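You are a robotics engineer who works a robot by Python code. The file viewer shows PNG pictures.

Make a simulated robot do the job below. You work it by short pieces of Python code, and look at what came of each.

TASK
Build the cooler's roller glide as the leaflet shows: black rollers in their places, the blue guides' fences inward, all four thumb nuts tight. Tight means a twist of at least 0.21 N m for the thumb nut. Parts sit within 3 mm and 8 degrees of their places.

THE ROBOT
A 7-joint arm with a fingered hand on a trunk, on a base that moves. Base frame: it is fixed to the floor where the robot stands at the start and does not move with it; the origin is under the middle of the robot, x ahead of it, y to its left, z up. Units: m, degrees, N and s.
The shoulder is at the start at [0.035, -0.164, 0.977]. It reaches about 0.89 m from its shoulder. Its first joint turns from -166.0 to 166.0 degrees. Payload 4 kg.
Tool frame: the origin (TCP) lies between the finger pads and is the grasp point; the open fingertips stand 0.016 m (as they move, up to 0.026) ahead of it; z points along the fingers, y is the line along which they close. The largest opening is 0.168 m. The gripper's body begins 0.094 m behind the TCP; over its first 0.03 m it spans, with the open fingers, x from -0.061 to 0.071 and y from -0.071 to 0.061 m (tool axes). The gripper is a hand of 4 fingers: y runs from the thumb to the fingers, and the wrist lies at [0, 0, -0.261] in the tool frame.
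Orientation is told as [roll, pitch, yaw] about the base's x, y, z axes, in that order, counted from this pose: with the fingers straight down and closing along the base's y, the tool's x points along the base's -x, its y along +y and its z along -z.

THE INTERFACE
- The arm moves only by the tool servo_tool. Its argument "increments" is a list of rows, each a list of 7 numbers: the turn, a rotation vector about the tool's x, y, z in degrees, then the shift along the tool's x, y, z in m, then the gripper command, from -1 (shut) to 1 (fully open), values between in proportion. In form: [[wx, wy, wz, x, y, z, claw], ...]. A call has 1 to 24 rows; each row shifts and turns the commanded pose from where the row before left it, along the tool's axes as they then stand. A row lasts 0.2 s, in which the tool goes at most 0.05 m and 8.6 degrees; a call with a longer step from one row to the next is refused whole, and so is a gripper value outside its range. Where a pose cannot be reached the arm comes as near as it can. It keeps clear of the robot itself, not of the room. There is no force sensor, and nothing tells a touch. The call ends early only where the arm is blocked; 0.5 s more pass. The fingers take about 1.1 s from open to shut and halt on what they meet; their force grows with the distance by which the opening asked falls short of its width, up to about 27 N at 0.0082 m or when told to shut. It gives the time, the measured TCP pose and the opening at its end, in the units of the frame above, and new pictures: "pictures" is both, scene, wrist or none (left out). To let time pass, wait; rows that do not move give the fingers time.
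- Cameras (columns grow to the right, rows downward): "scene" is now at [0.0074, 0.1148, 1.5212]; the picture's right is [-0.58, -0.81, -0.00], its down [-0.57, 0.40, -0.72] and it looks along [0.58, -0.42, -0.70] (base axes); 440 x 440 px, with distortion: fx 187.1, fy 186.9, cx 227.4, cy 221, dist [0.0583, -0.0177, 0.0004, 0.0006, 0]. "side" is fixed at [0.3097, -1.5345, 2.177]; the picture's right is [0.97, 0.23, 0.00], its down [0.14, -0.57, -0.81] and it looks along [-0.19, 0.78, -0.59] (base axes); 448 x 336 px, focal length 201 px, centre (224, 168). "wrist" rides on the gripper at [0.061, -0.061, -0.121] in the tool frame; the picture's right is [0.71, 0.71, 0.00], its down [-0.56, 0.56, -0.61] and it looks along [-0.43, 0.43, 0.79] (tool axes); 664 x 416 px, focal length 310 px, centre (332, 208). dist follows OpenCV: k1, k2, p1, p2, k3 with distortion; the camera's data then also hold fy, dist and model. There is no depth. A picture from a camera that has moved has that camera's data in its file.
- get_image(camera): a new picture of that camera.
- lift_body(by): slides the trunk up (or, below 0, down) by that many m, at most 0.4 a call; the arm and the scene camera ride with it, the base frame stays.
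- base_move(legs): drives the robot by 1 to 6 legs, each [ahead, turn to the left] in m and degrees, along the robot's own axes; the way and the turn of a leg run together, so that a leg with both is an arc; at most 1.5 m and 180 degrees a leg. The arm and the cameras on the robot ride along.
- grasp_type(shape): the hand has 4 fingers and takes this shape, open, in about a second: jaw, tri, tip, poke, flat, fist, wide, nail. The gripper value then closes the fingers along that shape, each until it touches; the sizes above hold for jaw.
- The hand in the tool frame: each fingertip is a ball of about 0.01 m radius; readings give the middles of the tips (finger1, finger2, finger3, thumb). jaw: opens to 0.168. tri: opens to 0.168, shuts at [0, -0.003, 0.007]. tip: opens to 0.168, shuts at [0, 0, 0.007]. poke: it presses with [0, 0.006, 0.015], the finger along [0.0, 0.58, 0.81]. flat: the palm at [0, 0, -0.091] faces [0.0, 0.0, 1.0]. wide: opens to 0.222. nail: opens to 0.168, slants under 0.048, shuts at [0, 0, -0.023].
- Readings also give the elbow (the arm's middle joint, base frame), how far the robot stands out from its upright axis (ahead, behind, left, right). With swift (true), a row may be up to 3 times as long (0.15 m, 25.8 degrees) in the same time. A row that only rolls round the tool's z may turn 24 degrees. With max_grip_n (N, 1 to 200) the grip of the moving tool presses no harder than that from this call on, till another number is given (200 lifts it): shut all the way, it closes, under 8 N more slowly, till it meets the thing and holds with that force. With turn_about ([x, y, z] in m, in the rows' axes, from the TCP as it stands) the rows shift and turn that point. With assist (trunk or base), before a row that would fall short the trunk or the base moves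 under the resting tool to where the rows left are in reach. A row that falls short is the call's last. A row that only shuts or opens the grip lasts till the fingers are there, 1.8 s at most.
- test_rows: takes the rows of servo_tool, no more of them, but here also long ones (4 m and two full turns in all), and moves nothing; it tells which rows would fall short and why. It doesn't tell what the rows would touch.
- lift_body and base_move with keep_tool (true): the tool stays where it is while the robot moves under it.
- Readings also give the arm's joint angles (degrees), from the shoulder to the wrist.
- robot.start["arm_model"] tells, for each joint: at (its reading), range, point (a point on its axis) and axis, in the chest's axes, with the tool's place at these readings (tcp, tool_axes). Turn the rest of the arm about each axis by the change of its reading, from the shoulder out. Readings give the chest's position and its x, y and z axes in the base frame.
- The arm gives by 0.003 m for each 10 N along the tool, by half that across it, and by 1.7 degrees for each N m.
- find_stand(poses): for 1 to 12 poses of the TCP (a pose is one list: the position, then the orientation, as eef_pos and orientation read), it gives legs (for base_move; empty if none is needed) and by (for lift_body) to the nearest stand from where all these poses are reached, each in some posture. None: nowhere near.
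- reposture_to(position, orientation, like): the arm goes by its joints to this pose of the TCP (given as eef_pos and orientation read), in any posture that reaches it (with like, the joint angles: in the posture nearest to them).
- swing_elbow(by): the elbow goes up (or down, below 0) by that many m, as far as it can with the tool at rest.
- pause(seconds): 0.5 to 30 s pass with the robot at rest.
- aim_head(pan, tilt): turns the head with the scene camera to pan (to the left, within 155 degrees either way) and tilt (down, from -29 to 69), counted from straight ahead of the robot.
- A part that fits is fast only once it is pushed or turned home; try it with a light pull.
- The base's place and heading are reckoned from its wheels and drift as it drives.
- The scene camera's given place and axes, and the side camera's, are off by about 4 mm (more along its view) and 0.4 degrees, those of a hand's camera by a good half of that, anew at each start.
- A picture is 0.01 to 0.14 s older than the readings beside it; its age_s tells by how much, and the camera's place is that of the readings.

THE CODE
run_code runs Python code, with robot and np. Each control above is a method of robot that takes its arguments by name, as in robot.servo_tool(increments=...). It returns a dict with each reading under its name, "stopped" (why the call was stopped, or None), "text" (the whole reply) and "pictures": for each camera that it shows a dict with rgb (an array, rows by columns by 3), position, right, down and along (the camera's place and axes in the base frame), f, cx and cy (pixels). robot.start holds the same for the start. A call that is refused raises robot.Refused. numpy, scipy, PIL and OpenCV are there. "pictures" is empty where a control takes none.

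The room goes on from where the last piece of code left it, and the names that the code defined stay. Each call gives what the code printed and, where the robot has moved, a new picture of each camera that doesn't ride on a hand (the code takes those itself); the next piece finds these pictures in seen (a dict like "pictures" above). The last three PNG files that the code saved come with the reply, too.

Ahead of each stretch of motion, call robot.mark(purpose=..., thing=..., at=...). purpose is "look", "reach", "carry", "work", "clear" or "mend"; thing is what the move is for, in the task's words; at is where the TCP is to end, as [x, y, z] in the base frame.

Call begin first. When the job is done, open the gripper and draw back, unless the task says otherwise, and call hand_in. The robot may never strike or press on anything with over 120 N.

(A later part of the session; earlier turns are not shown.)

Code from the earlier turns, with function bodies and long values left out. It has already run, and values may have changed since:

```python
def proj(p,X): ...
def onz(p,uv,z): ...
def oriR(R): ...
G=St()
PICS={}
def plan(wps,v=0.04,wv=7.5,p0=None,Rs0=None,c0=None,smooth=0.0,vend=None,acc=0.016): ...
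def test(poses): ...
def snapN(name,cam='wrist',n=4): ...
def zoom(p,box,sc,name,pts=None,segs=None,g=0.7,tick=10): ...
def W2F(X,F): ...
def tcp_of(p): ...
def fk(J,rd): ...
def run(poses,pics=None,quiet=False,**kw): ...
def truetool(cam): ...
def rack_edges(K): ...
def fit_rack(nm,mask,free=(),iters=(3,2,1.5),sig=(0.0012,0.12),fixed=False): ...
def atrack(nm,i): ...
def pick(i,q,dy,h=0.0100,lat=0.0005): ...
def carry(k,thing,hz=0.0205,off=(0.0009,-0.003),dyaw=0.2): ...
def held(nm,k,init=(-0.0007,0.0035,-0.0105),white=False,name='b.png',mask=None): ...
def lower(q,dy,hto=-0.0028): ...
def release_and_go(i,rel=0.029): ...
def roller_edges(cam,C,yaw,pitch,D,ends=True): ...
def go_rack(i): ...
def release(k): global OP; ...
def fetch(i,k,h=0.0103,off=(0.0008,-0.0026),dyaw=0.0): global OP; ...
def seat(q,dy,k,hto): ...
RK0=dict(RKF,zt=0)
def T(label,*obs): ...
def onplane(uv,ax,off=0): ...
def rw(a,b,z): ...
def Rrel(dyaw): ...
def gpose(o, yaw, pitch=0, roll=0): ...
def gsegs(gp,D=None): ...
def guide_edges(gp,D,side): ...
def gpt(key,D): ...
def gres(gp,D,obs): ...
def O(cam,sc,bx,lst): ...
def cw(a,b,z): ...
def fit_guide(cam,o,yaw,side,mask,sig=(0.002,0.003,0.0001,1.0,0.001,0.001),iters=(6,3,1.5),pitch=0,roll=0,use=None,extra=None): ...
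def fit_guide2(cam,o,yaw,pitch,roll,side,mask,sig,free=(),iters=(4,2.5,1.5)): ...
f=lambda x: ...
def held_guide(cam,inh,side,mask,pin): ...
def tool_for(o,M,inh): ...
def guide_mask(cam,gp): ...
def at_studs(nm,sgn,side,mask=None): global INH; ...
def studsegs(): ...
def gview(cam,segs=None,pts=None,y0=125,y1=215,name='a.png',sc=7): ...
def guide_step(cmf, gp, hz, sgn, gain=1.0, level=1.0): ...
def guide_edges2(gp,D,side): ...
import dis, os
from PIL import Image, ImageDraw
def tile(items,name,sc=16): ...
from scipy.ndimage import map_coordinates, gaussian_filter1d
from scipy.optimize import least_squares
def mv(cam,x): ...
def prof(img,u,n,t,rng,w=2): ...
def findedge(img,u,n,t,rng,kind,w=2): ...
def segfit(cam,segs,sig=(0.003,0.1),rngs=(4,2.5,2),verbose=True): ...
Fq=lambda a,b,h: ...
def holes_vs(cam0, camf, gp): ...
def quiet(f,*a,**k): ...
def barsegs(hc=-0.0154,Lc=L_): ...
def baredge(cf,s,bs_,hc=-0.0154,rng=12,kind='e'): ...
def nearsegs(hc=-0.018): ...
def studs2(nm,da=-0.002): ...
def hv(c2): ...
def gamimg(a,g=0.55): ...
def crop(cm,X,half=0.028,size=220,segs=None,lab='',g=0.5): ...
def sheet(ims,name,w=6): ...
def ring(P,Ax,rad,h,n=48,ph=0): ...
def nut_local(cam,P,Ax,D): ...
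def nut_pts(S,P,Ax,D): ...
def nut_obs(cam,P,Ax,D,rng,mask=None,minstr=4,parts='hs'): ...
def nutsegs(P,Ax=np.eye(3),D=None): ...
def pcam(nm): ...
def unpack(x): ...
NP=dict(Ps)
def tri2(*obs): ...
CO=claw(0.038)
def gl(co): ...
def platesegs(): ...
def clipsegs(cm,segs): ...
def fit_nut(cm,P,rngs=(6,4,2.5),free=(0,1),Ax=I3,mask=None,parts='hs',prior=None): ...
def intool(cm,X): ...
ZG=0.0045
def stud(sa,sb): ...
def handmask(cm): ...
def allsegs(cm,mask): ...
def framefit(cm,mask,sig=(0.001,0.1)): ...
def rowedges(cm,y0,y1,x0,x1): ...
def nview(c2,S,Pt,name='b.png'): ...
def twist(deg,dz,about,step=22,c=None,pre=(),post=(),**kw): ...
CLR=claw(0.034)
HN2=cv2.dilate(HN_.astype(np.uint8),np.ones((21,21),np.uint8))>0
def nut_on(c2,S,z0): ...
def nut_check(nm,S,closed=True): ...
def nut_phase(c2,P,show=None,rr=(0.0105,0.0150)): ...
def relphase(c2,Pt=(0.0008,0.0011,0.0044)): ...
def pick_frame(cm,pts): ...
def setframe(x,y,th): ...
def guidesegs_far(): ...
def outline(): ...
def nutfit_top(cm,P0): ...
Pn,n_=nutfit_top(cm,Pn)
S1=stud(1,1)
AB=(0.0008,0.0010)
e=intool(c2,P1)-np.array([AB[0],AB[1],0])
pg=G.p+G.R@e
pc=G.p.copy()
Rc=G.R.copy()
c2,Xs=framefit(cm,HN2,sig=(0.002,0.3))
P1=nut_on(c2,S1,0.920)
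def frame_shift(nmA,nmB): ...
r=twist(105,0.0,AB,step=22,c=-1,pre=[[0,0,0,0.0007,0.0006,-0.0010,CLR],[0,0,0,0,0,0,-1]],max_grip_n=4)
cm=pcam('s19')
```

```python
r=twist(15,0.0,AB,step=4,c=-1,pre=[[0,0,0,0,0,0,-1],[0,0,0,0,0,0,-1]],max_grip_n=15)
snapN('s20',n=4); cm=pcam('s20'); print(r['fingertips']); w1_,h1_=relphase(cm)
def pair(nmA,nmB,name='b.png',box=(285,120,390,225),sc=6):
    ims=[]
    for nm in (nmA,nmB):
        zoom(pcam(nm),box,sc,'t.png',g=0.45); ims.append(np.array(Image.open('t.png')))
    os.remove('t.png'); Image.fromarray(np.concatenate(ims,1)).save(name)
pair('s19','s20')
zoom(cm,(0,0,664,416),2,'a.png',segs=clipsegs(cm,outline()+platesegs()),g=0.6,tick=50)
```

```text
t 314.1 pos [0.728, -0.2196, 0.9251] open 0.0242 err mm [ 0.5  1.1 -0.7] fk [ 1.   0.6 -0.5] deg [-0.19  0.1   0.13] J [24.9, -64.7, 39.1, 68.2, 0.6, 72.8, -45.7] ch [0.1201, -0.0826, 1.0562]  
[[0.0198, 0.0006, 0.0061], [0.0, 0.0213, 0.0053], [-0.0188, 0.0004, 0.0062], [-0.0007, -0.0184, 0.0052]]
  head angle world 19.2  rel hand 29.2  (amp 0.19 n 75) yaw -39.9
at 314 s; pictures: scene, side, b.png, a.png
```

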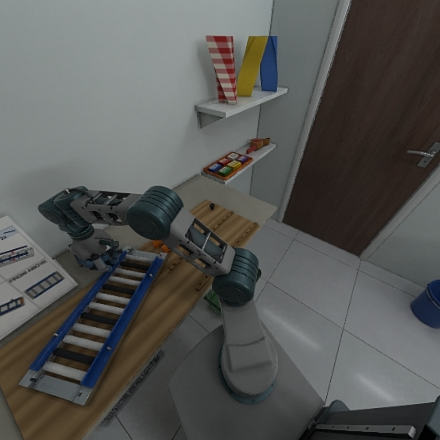

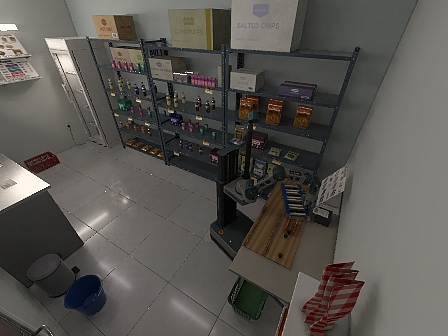

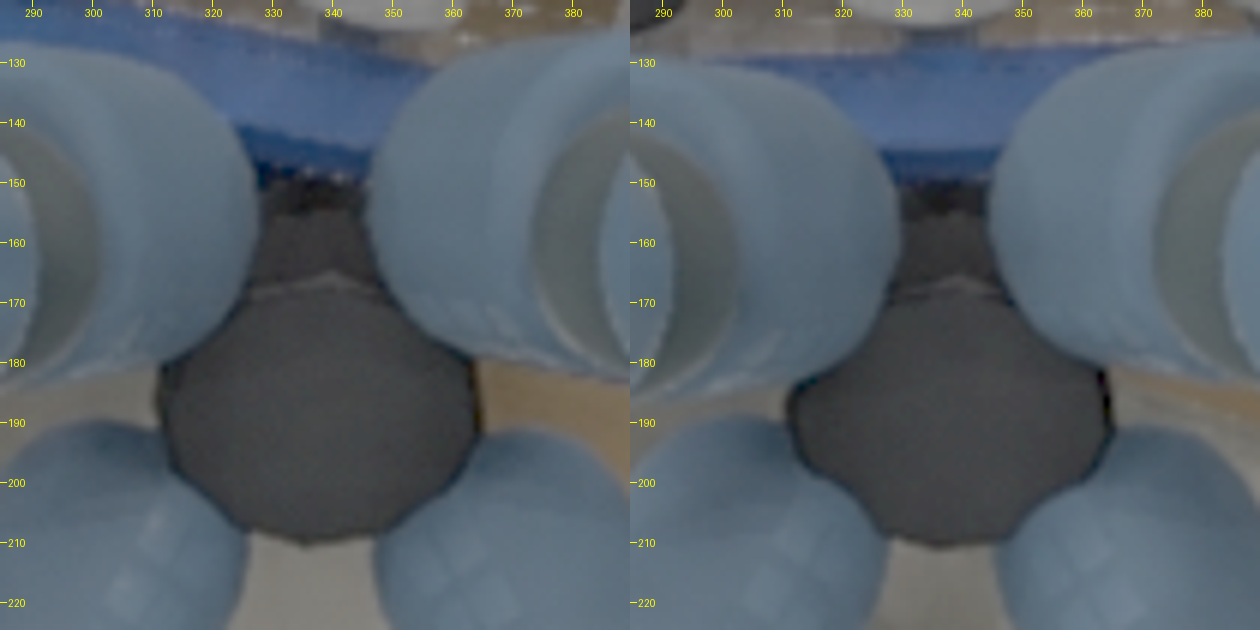

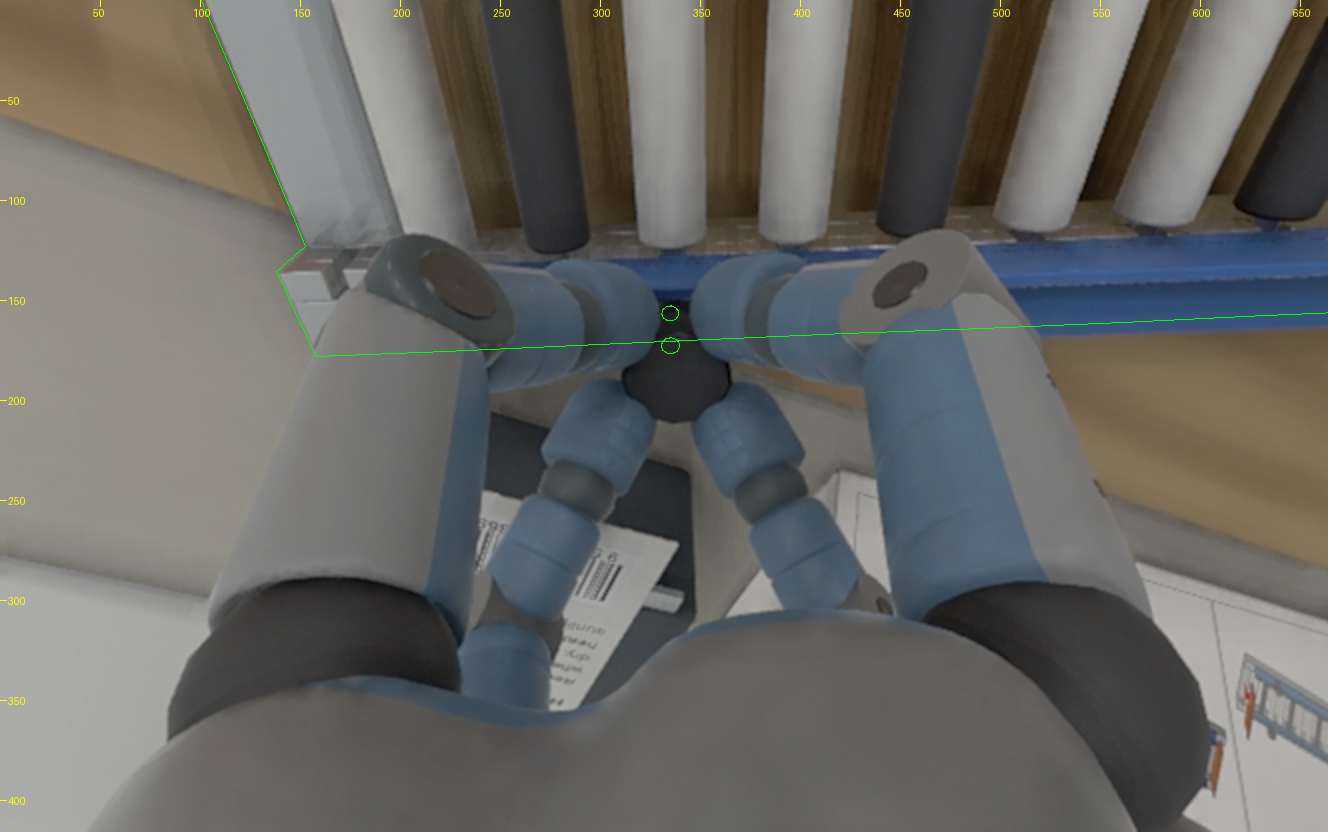

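```python
def phase2(nm,Pt=(0.0008,0.0011,0.0044),verbose=True,show=False):
    """corner angle of the head relative to the hand (deg, mod 30, counter-clockwise from above), from its outline"""
    cm=pcam(nm); tp,tR=truetool(cm); P=tp+tR@np.array(Pt); img=np.asarray(cm['rgb'],float)
    toC=np.array(cm['position'])-tp; a0=np.arctan2(toC[1],toC[0])
    def edge(P,angs,rng):
        out=[]
        for a in angs:
            X=P+np.array([np.cos(a0+a),np.sin(a0+a),0])*0.0132-[0,0,0.0006]; X2=X+np.array([np.cos(a0+a),np.sin(a0+a),0])*0.001
            u=np.ravel(proj(cm,X[None])); n=np.ravel(proj(cm,X2[None]))-u; n/=np.linalg.norm(n); t=np.array([-n[1],n[0]])
            ss,pr=prof(img,u,n,t,rng,0); lp=np.log(pr.mean(1)+8); v=gaussian_filter1d(lp,2,order=1)*4; v=np.where(np.abs(ss)<=rng,v,-9); i=int(np.argmax(v))
            o=pr[min(i+8,len(pr)-1)]
            if v[i]<0.07 or abs(ss[i])>rng-0.3: continue
            dd=0.5*(v[i-1]-v[i+1])/(v[i-1]-2*v[i]+v[i+1]-1e-9); uv=u+(ss[i]+0.25*dd)*n
            out.append((np.ravel(onz(cm,uv,P[2]-0.0006)),v[i],uv))
        return out
    angs=np.radians(np.r_[np.arange(158,203,1.5),np.arange(80,104,2.),np.arange(-104,-80,2.)])
    for rng in (4.5,2.5):
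        E=edge(P,angs,rng); Q=np.array([e[0][:2] for e in E]); Wt=np.minimum(np.array([e[1] for e in E]),0.25)/0.25
        best=None
        for ph in np.radians(np.arange(0,30,3.)):
            def rs(x):
                d=Q-x[:2]; an=np.arctan2(d[:,1],d[:,0])-a0-x[2]; loc=(an%(np.pi/6))-np.pi/12
                return np.r_[Wt*(np.hypot(d[:,0],d[:,1])*np.cos(loc)-x[3])/1e-4,(x[3]-0.0130)/3e-4]
            s_=least_squares(rs,np.r_[P[:2],ph,0.013],loss='soft_l1',x_scale=[1e-3,1e-3,0.1,1e-3])
            if best is None or s_.cost<best.cost: best=s_
        P[:2]=best.x[:2]
    ph=np.degrees(best.x[2])%30; wd=(ph+np.degrees(a0))%30
    if verbose: print('  %s corner rel hand %.1f world %.1f  n %d rms %.2f  centre'%(nm,ph,wd,len(Q),np.sqrt(2*best.cost/len(Q))),np.round(intool(cm,P)*1e3,2),'yaw %.1f'%oriR(tR)[2])
    return ph,wd,P
for nm in ('s1','s4','s5','s6','s7','s8','s9','s10','s11','s12','s14','s15','s18','s19','s20'): phase2(nm)
phase2('s16',(0.0009,0.0015,0.0095)); phase2('s17',(-0.0003,0.003,0.0105));
```

```text
s1 corner rel hand 2.0 world 6.9  n 52 rms 1.32  centre [0.49 1.14 4.4 ] yaw 79.6
  s4 corner rel hand 0.8 world 5.5  n 51 rms 0.97  centre [0.61 1.36 4.4 ] yaw 79.4
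  s5 corner rel hand 29.4 world 25.0  n 54 rms 0.75  centre [0.56 1.56 4.4 ] yaw -80.0
  s6 corner rel hand 29.8 world 7.0  n 54 rms 0.75  centre [0.25 1.39 4.4 ] yaw 111.8
  s7 corner rel hand 3.1 world 8.4  n 51 rms 0.70  centre [0.58 1.38 4.4 ] yaw 79.8
  s8 corner rel hand 6.3 world 13.2  n 52 rms 0.80  centre [-0.4   1.18  4.4 ] yaw 111.5
  s9 corner rel hand 6.7 world 11.7  n 53 rms 0.75  centre [0.44 2.37 4.4 ] yaw 79.9
  s10 corner rel hand 8.8 world 28.8  n 48 rms 1.04  centre [0.43 2.26 4.4 ] yaw 124.3
  s11 corner rel hand 22.3 world 28.0  n 51 rms 0.88  centre [1.   1.91 4.4 ] yaw 80.1
  s12 corner rel hand 28.0 world 17.8  n 45 rms 0.96  centre [1.88 1.93 4.4 ] yaw 124.5
  s14 corner rel hand 5.9 world 25.7  n 44 rms 0.71  centre [0.56 1.28 4.4 ] yaw 124.4
  s15 corner rel hand 5.8 world 26.0  n 48 rms 0.99  centre [-0.85  0.12  4.4 ] yaw 124.7
  s18 corner rel hand 19.5 world 24.9  n 43 rms 0.94  centre [1.07 2.55 4.4 ] yaw 79.6
  s19 corner rel hand 24.2 world 14.5  n 54 rms 0.65  centre [1.33 1.29 4.4 ] yaw -25.2
  s20 corner rel hand 24.8 world 0.1  n 54 rms 0.80  centre [1.1  1.58 4.4 ] yaw -39.9
  s16 corner rel hand 3.6 world 23.8  n 36 rms 0.96  centre [0.98 1.41 9.5 ] yaw 125.0
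  s17 corner rel hand 18.6 world 24.1  n 47 rms 1.25  centre [-0.27  3.86 10.5 ] yaw 79.8
at 314 s; pictures: none, as the robot has not moved
```

```python
def still(nm):
    """has the frame stayed where PAR says? overlay for the eye"""
    cm=pcam(nm); zoom(cm,(0,0,664,416),1.5 if False else 1,'a.png',segs=clipsegs(cm,outline()),g=0.6,tick=100)
r=twist(105,0.0,AB,step=22,c=-1,max_grip_n=4)
snapN('s21',n=3); print(r['fingertips']); phase2('s21'); pair('s20','s21'); still('s21')
```

```text
t 315.9 pos [0.7278, -0.2191, 0.9259] open 0.0232 err mm [ 1.5 -0.1  0.1] fk [ 1.4  0.1 -0.9] deg [-0.17 -0.1  -0.36] J [21.7, -61.1, 36.7, 71.7, 0.5, 71.5, 59.5] ch [0.119, -0.0828, 1.0532]  
[[0.0211, 0.0002, 0.0075], [0.0, 0.0213, 0.0053], [-0.0206, 0.0006, 0.006], [-0.0004, -0.0207, 0.0074]]
  s21 corner rel hand 24.7 world 15.0  n 38 rms 2.06  centre [2.3  0.04 4.4 ] yaw -145.4
at 316 s; pictures: scene, side, b.png, a.png
```

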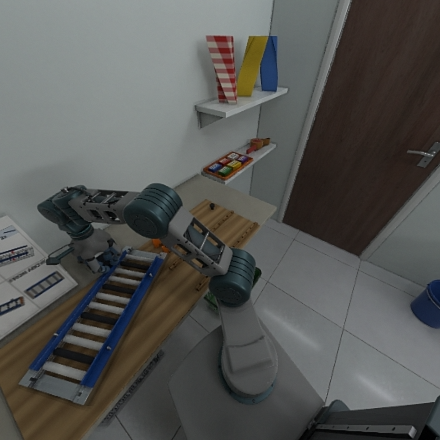

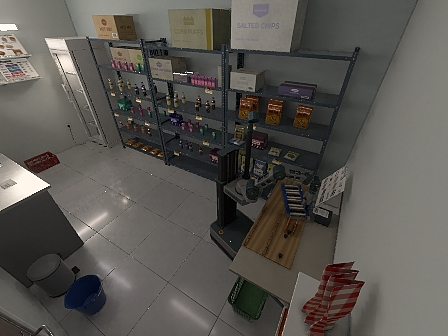

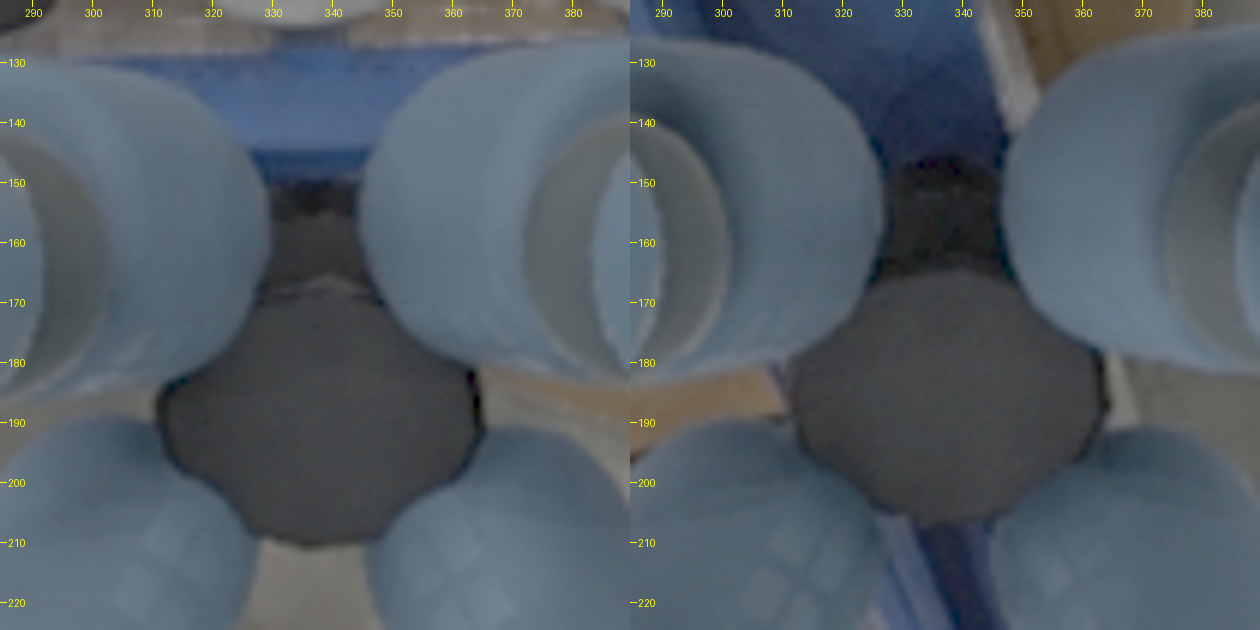

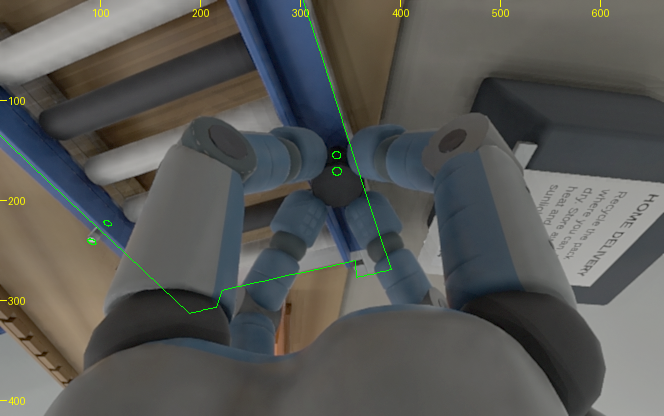

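```python
r=twist(103,0.0003,AB,step=22,c=-1,max_grip_n=4)
snapN('s22',n=3); print(r['fingertips']); phase2('s22'); pair('s21','s22'); still('s22')
```

```text
t 317.6 pos [0.7297, -0.2176, 0.9252] open 0.0251 err mm [ 1.5  0.7 -0.3] fk [ 1.2 -0.2 -0.1] deg [ 0.05 -0.18 -0.21] J [17.8, -56.3, 34.9, 75.9, -0.1, 69.0, 162.0] ch [0.1192, -0.0824, 1.0599]  
[[0.021, 0.0002, 0.0061], [0.0, 0.0213, 0.0053], [-0.0216, -0.0001, 0.0063], [-0.0003, -0.0206, 0.0058]]
  s22 corner rel hand 4.8 world 11.9  n 52 rms 1.16  centre [1.04 0.03 4.4 ] yaw 111.7
at 318 s; pictures: scene, side, b.png, a.png
```

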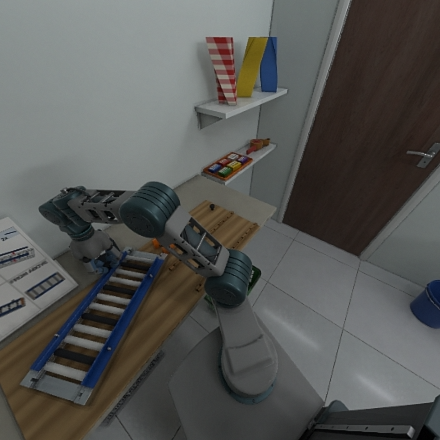

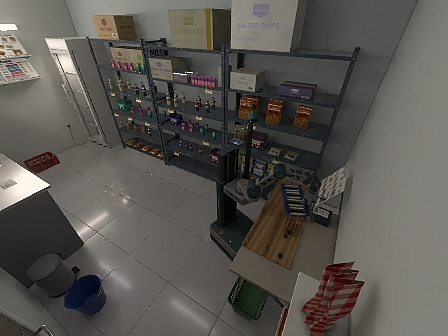

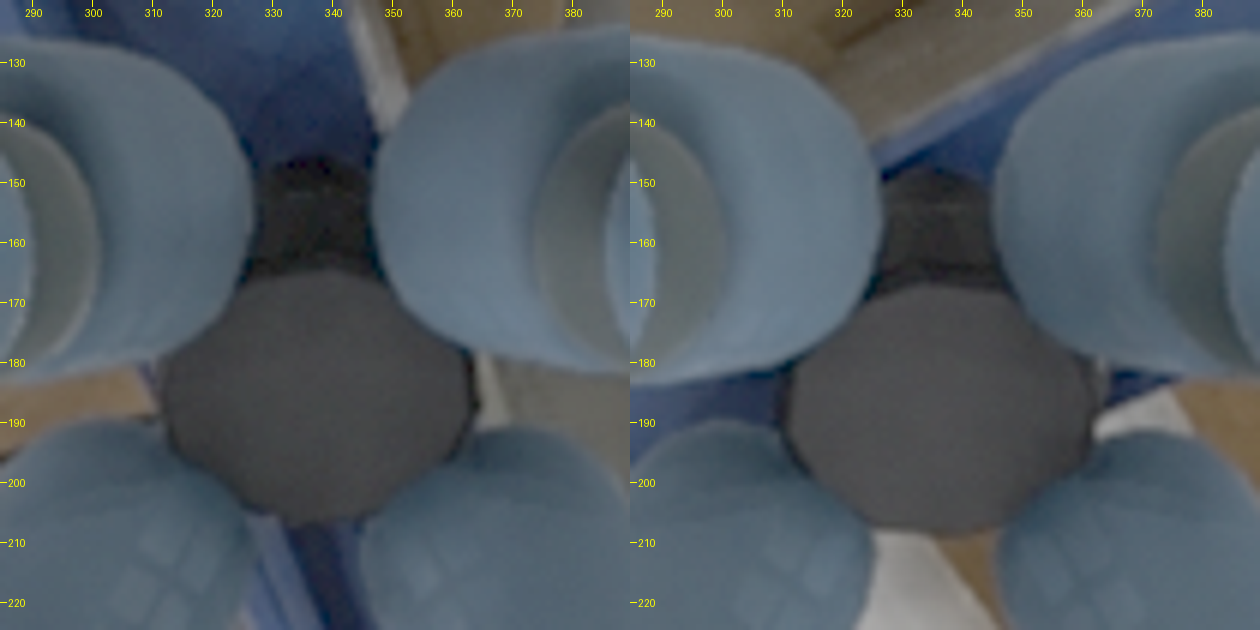

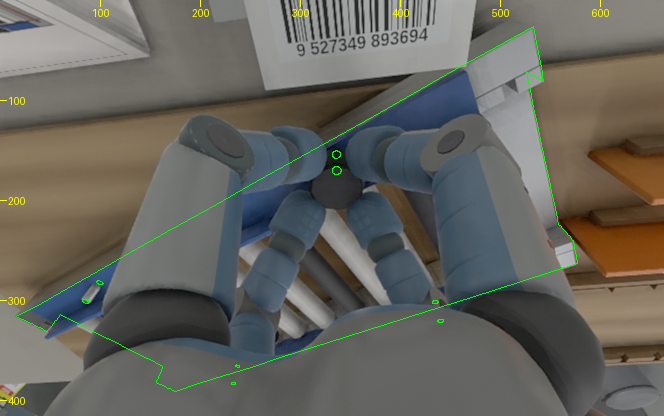

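```python
r=twist(-92,0.0,AB,step=24,c=CLR,pre=[[0,0,0,0,0,-0.003,CLR]],post=[[0,0,0,0,0,0.003,CLR],[0,0,0,0,0,0.002,CLR]])
snapN('s23',n=4); print(r['fingertips'],G.p); phase2('s23'); pair('s22','s23'); still('s23')
```

```text
t 319.6 pos [0.7283, -0.2191, 0.9238] open 0.0353 err mm [ 1.9 -0.3  0.3] fk [0.  0.4 0.2] deg [-0.04 -0.09 -0.29] J [22.3, -61.6, 37.0, 71.9, 0.1, 71.0, 70.7] ch [0.1187, -0.0815, 1.0555]  
[[0.0258, -0.0006, 0.0066], [-0.0006, 0.0261, 0.007], [-0.0259, 0.0, 0.0062], [-0.0001, -0.0255, 0.0063]] [ 0.7264 -0.2188  0.9235]
  s23 corner rel hand 0.8 world 10.2  n 38 rms 1.96  centre [1.02 1.97 4.4 ] yaw -156.3
at 320 s; pictures: scene, side, b.png, a.png
```

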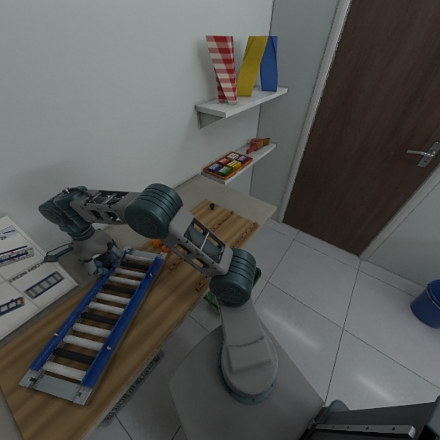

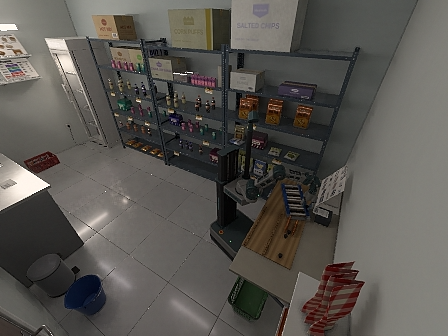

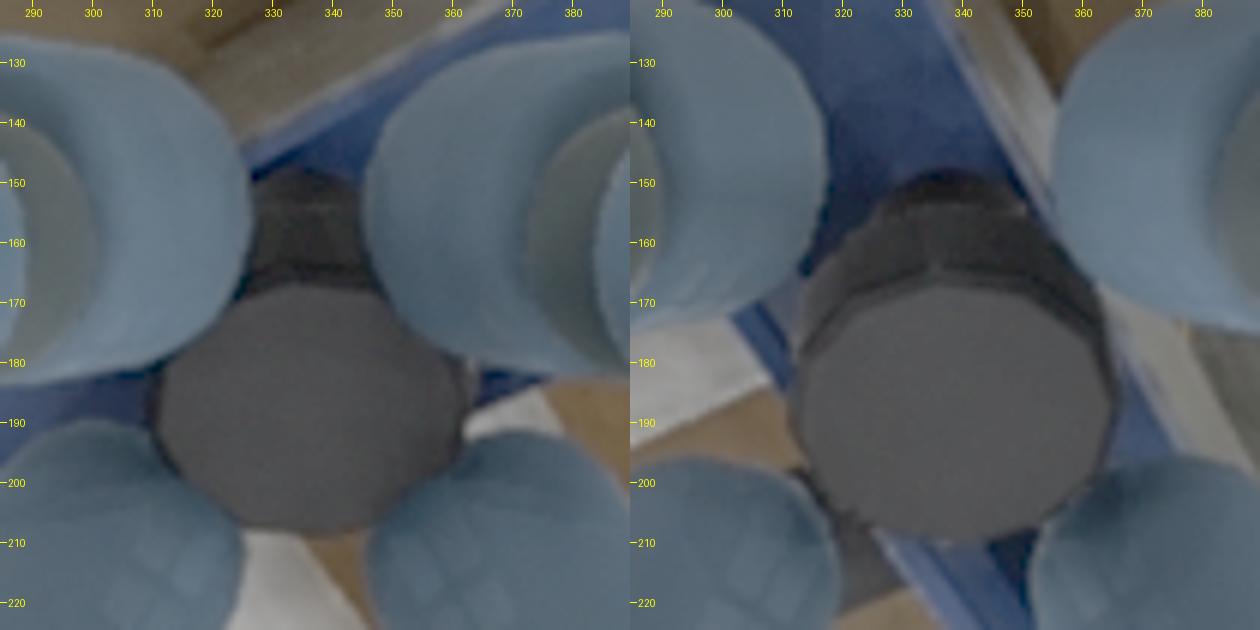

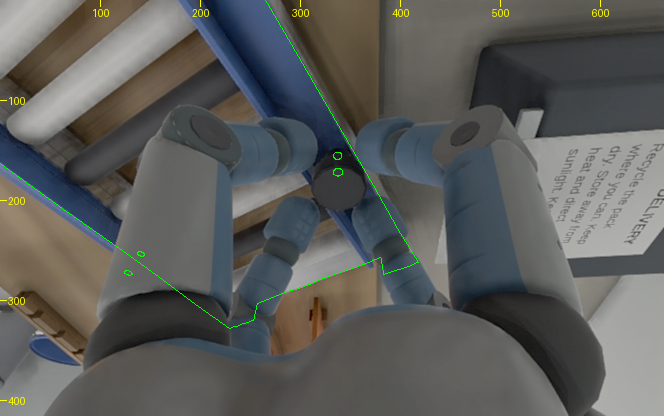

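```python
r=twist(15,0.0,AB,step=4,c=-1,pre=[[0,0,0,0.0006,0.0005,0.0007,CLR],[0,0,0,0,0,0,-1]],max_grip_n=15)
snapN('s24',n=4); print(r['fingertips']); phase2('s24'); pair('s23','s24'); still('s24')
```

```text
t 321.9 pos [0.7292, -0.2191, 0.9219] open 0.0232 err mm [ 1.8 -0.4 -0.9] fk [ 0.   0.3 -1.1] deg [-0.04  0.02  0.31] J [21.1, -60.2, 36.7, 72.8, 0.1, 70.5, 84.9] ch [0.1187, -0.0817, 1.0556]  
[[0.0201, -0.0005, 0.0051], [0.0006, 0.02, 0.0078], [-0.0198, 0.0003, 0.0061], [-0.0005, -0.0197, 0.006]]
  s24 corner rel hand 16.4 world 11.2  n 38 rms 0.91  centre [-0.16  1.02  4.4 ] yaw -170.7
at 322 s; pictures: scene, side, b.png, a.png
```

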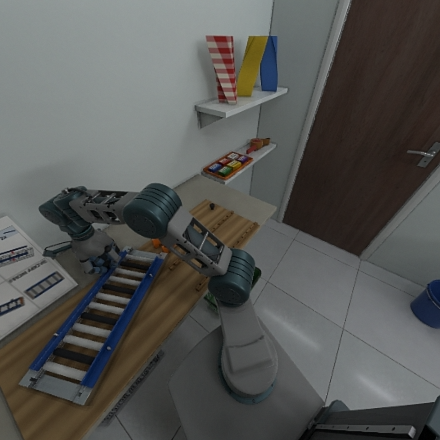

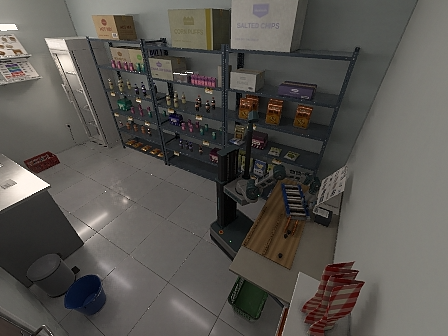

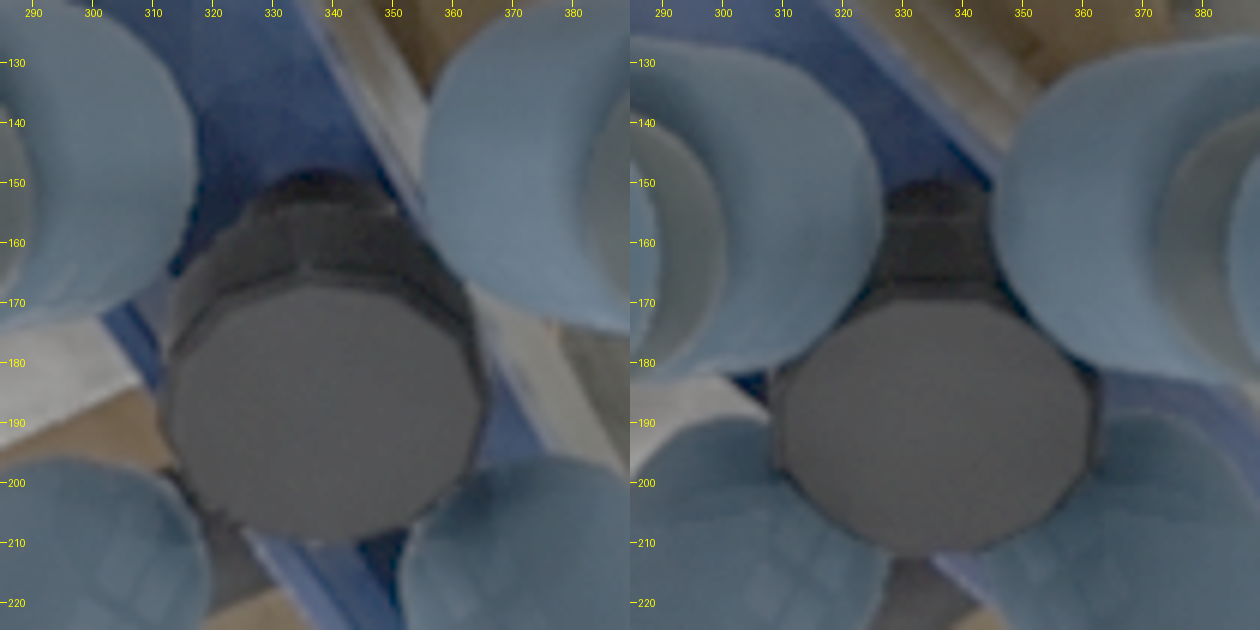

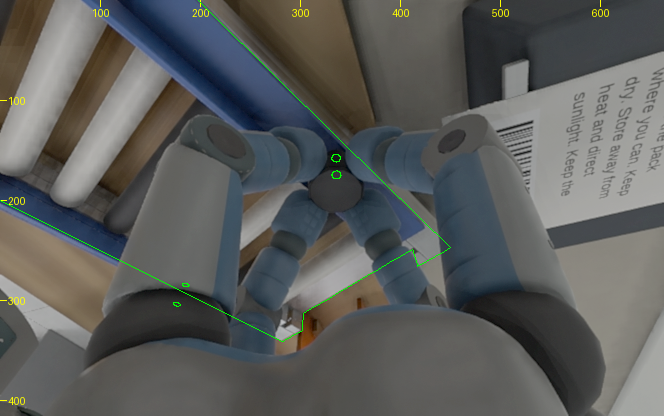

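```python
r=twist(18,0.0,AB,step=4,c=-1,pre=[[0,0,0,0,0,0,-1],[0,0,0,0,0,0,-1]],max_grip_n=200)
snapN('s25',n=4); print(r['fingertips']); phase2('s25'); pair('s24','s25'); still('s25')
def camyaw(nm):
    rd=PICS[nm]['rd']; p_=PICS[nm]; return oriR(tcp_of(p_)[1])[2], rd['orientation'][2], oriR(fk(rd['joint angles'],rd)[1])[2]
print(np.round(camyaw('s25'),2),oriR(G.R)[2])
```

```text
t 323.8 pos [0.7292, -0.219, 0.9219] open 0.0231 err mm [ 1.5 -0.5 -0.9] fk [ 0.1  0.3 -0.5] deg [-0.23 -0.    1.05] J [19.7, -58.8, 35.9, 74.0, 0.7, 70.1, 101.6] ch [0.1187, -0.0818, 1.0556]  
[[0.0201, -0.0005, 0.0051], [0.0001, 0.0189, 0.0057], [-0.0195, -0.0002, 0.0057], [-0.0005, -0.0197, 0.006]]
  s25 corner rel hand 18.2 world 25.9  n 39 rms 0.82  centre [-0.3   1.07  4.4 ] yaw 172.0
[172.01 172.1  172.05] 170.99999999999994
at 324 s; pictures: scene, side, b.png, a.png
```

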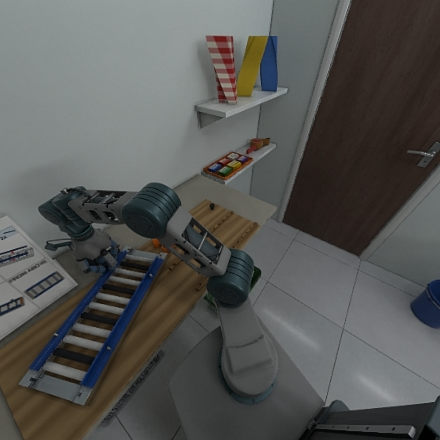

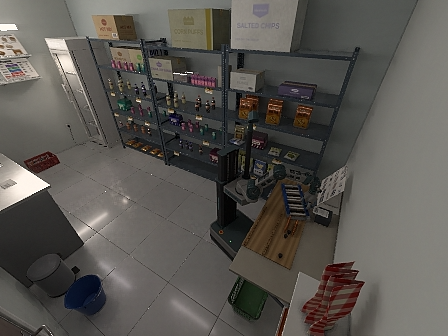

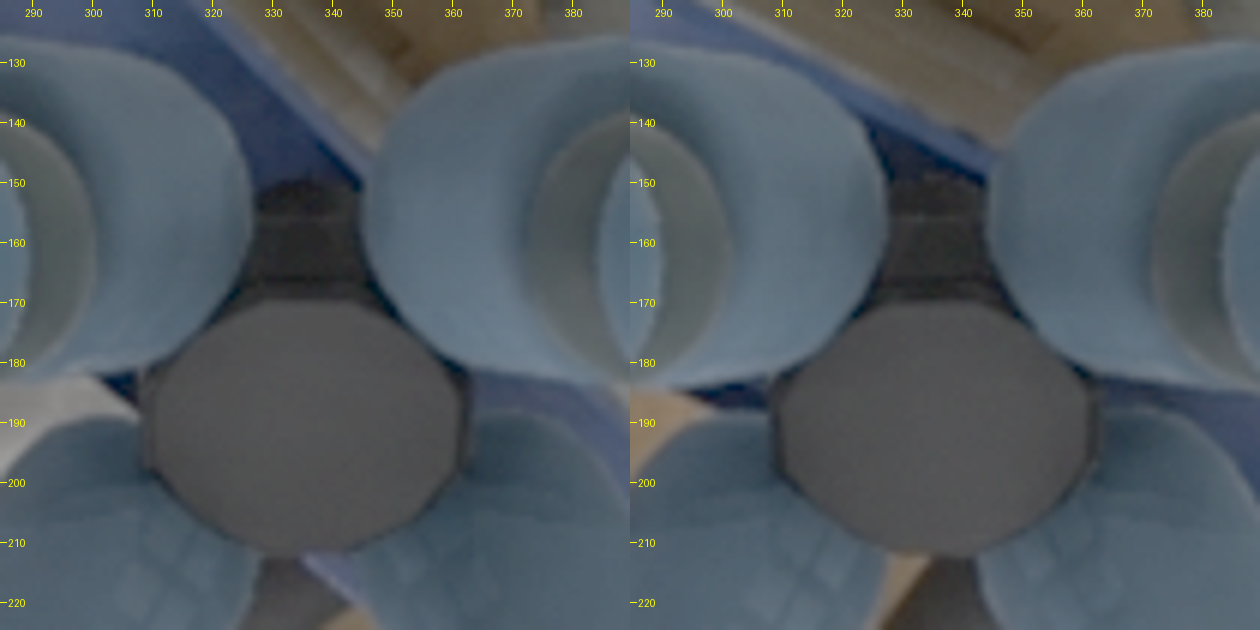

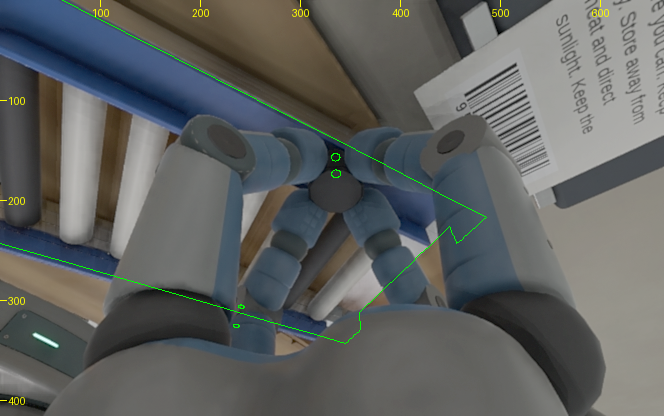

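```python
robot.mark(purpose='clear',thing='thumb nut',at=[float(v) for v in G.p+[0,0,0.03]])
r=run([(G.p.copy(),G.R.copy(),CO)])
snapN('s26',n=4); phase2('s26'); print(np.round(camyaw('s26'),2),oriR(G.R)[2]); pair('s25','s26'); still('s26')
```

```text
t 325.3 pos [0.7283, -0.2183, 0.9225] open 0.039 err mm [ 0.6  0.2 -0.3] fk [-0.1  0.  -0.1] deg [-0.21  0.   -0.25] J [19.7, -58.7, 35.8, 74.1, 0.6, 70.1, 102.9] ch [0.1188, -0.0816, 1.0556]  
  s26 corner rel hand 18.3 world 24.8  n 23 rms 0.72  centre [-0.94  0.99  4.4 ] yaw 170.7
[170.7  170.8  170.75] 170.99999999999994
at 325 s; pictures: scene, side, b.png, a.png
```

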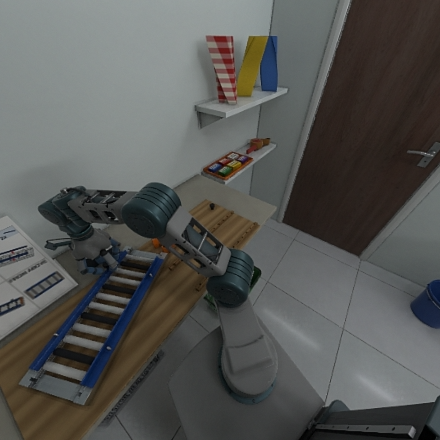

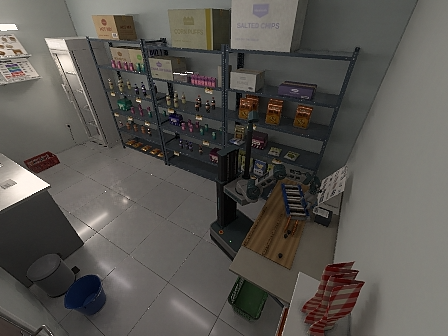

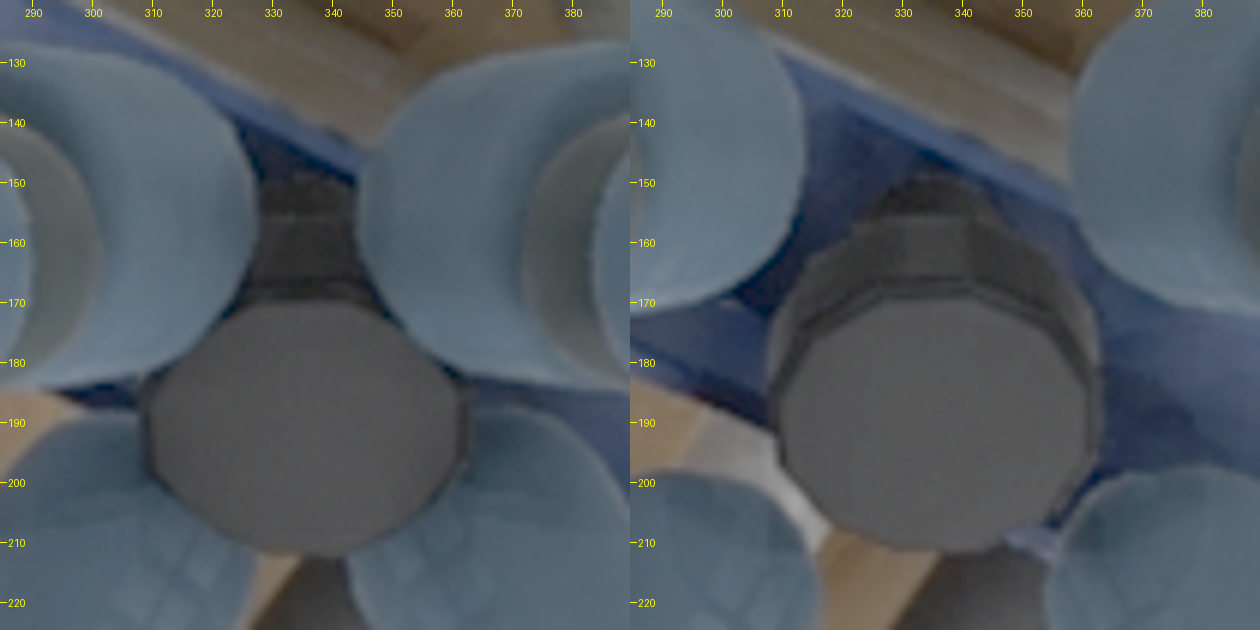

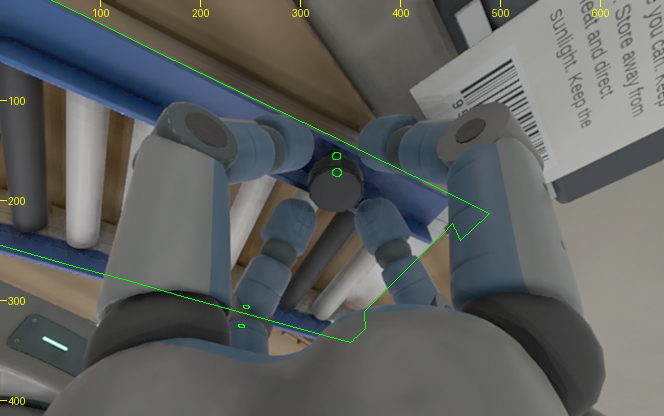

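```python
pc=G.p.copy(); Rc=G.R.copy(); RD_=Rrel(0); pD=NP['D']+[0,0,ZG]
ps=plan([(np.r_[pc[:2],0.962],Rc,CO),(np.r_[pD[:2],0.955],RD_,CO),(pD+[0,0,0.026],RD_,CO)],smooth=0.02,wv=8.3)
for p,R,c_ in ps[:5]+ps[-4:]: print(np.round(np.ravel(W2F(p,RK0))*1e3),np.round(oriR(R),1),round(c_,2))
t_=test(ps); assert 'every row' in t_['text']
robot.mark(purpose='reach',thing='thumb nut',at=[float(v) for v in pD])
r=run(ps)
snapN('nD',n=3); cm=pcam('nD')
PD,ob=fit_nut(cm,NP['D']); print(np.round(intool(cm,PD)*1e3,1),r['fingertips'])
zoom(cm,(0,0,664,416),2,'a.png',segs=clipsegs(cm,nutsegs(PD)+nutsegs(NP['C'])+nutsegs(NP['B'])+platesegs()),g=0.6,tick=50)
```

```text
[-152.  239.  939.] [  0.   0. 171.] -0.55
[-145.  238.  962.] [  0.    0.  172.7] -0.55
[-111.  235.  961.] [   0.    0. -179.] -0.55
[-78. 231. 961.] [   0.     0.  -170.8] -0.55
[-44. 227. 961.] [   0.     0.  -162.5] -0.55
[326. 184. 956.] [  0.    0.  -71.7] -0.55
[360. 180. 955.] [  0.    0.  -63.4] -0.55
[368. 179. 933.] [  0.    0.  -61.4] -0.55
[368. 179. 918.] [  0.    0.  -61.4] -0.55
every row is in reach
fingertips at the last pose, as now bent (base frame): [[0.509, -0.676, 0.91], [0.547, -0.687, 0.909], [0.535, -0.725, 0.91], [0.497, -0.714, 0.91]]
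t 329.8 pos [0.5225, -0.7004, 0.9153] open 0.039 err mm [-0.8  0.4 -2.4] fk [ 0.1  0.  -1.2] deg [-0.1  -0.03  0.07] J [42.7, -24.5, 57.2, 38.6, 0.2, 84.1, -81.9] ch [0.1199, -0.082, 1.0586]  
  nut fit n 22 mad 0.11 rack [369.6 177.7 887.2]
[-0.3 -1.2 29. ] [[0.0277, -0.0002, 0.0054], [-0.0001, 0.0283, 0.0061], [-0.0284, -0.0003, 0.0067], [0.0009, -0.029, 0.0052]]
at 330 s; pictures: scene, side, a.png
```

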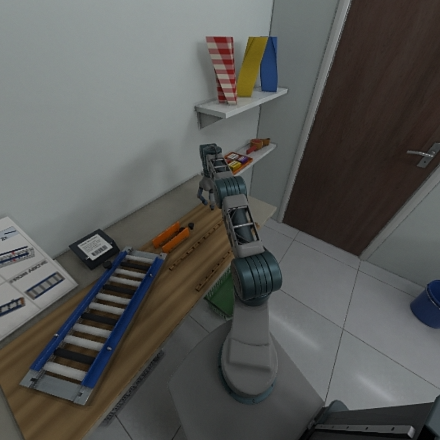

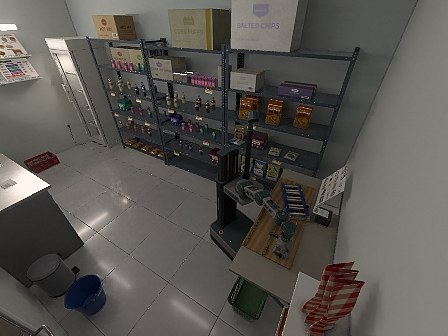

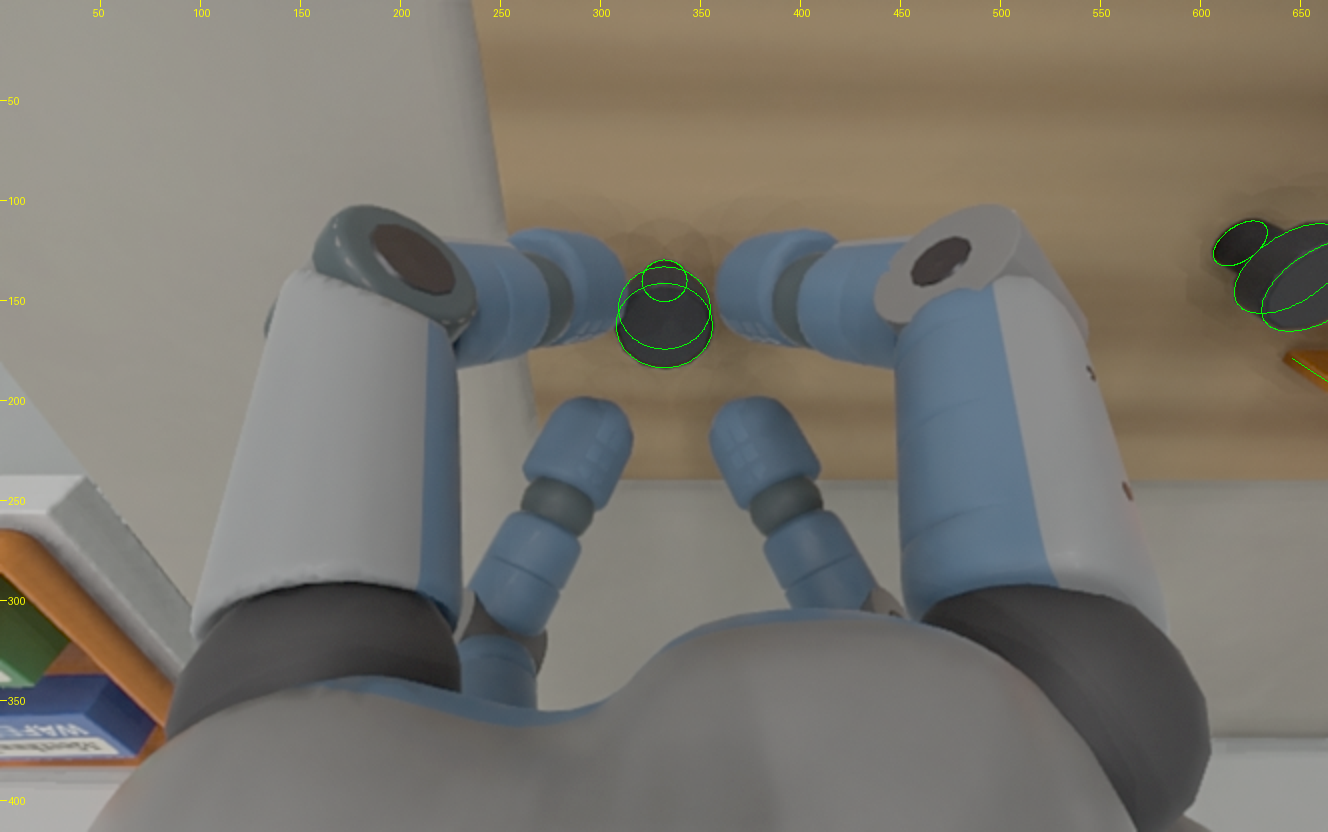

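```python
e=intool(cm,PD)-np.array([0.0008,0.0008,ZG]); pg=G.p+G.R@e
ps=plan([(pg,RD_,CO)],v=0.012,acc=0.006)
r=run(ps+[(pg,RD_,CO),(pg,RD_,-1)],max_grip_n=7)
snapN('nD2',n=3); cm=pcam('nD2')
P_,ob=fit_nut(cm,PD); print(np.round(intool(cm,P_)*1e3,1),r['fingertips']); phase2('nD2'); pair('nA2','nD2')
sc_=robot.get_image(camera='scene')['pictures']['scene']
zoom(sc_,(0,200,230,430),5,'a.png',g=0.6,tick=20)
```

```text
t 332.2 pos [0.5203, -0.7032, 0.8909] open 0.0253 err mm [-1.7 -0.5 -2.3] fk [-0.8 -0.2 -1.4] deg [-0.11 -0.02 -0.04] J [44.0, -25.9, 58.4, 41.3, 0.3, 80.2, -81.8] ch [0.1197, -0.0821, 1.0586]  
  nut fit n 21 mad 0.35 rack [370.4 176.8 887.2]
[0.9 0.1 4. ] [[0.0213, 0.0002, 0.0063], [-0.0001, 0.0215, 0.0066], [-0.0203, 0.0002, 0.0068], [-0.0004, -0.021, 0.0066]]
  nD2 corner rel hand 2.7 world 16.7  n 54 rms 0.85  centre [0.49 0.54 4.4 ] yaw -61.4
at 332 s; pictures: scene, side, b.png, a.png
```

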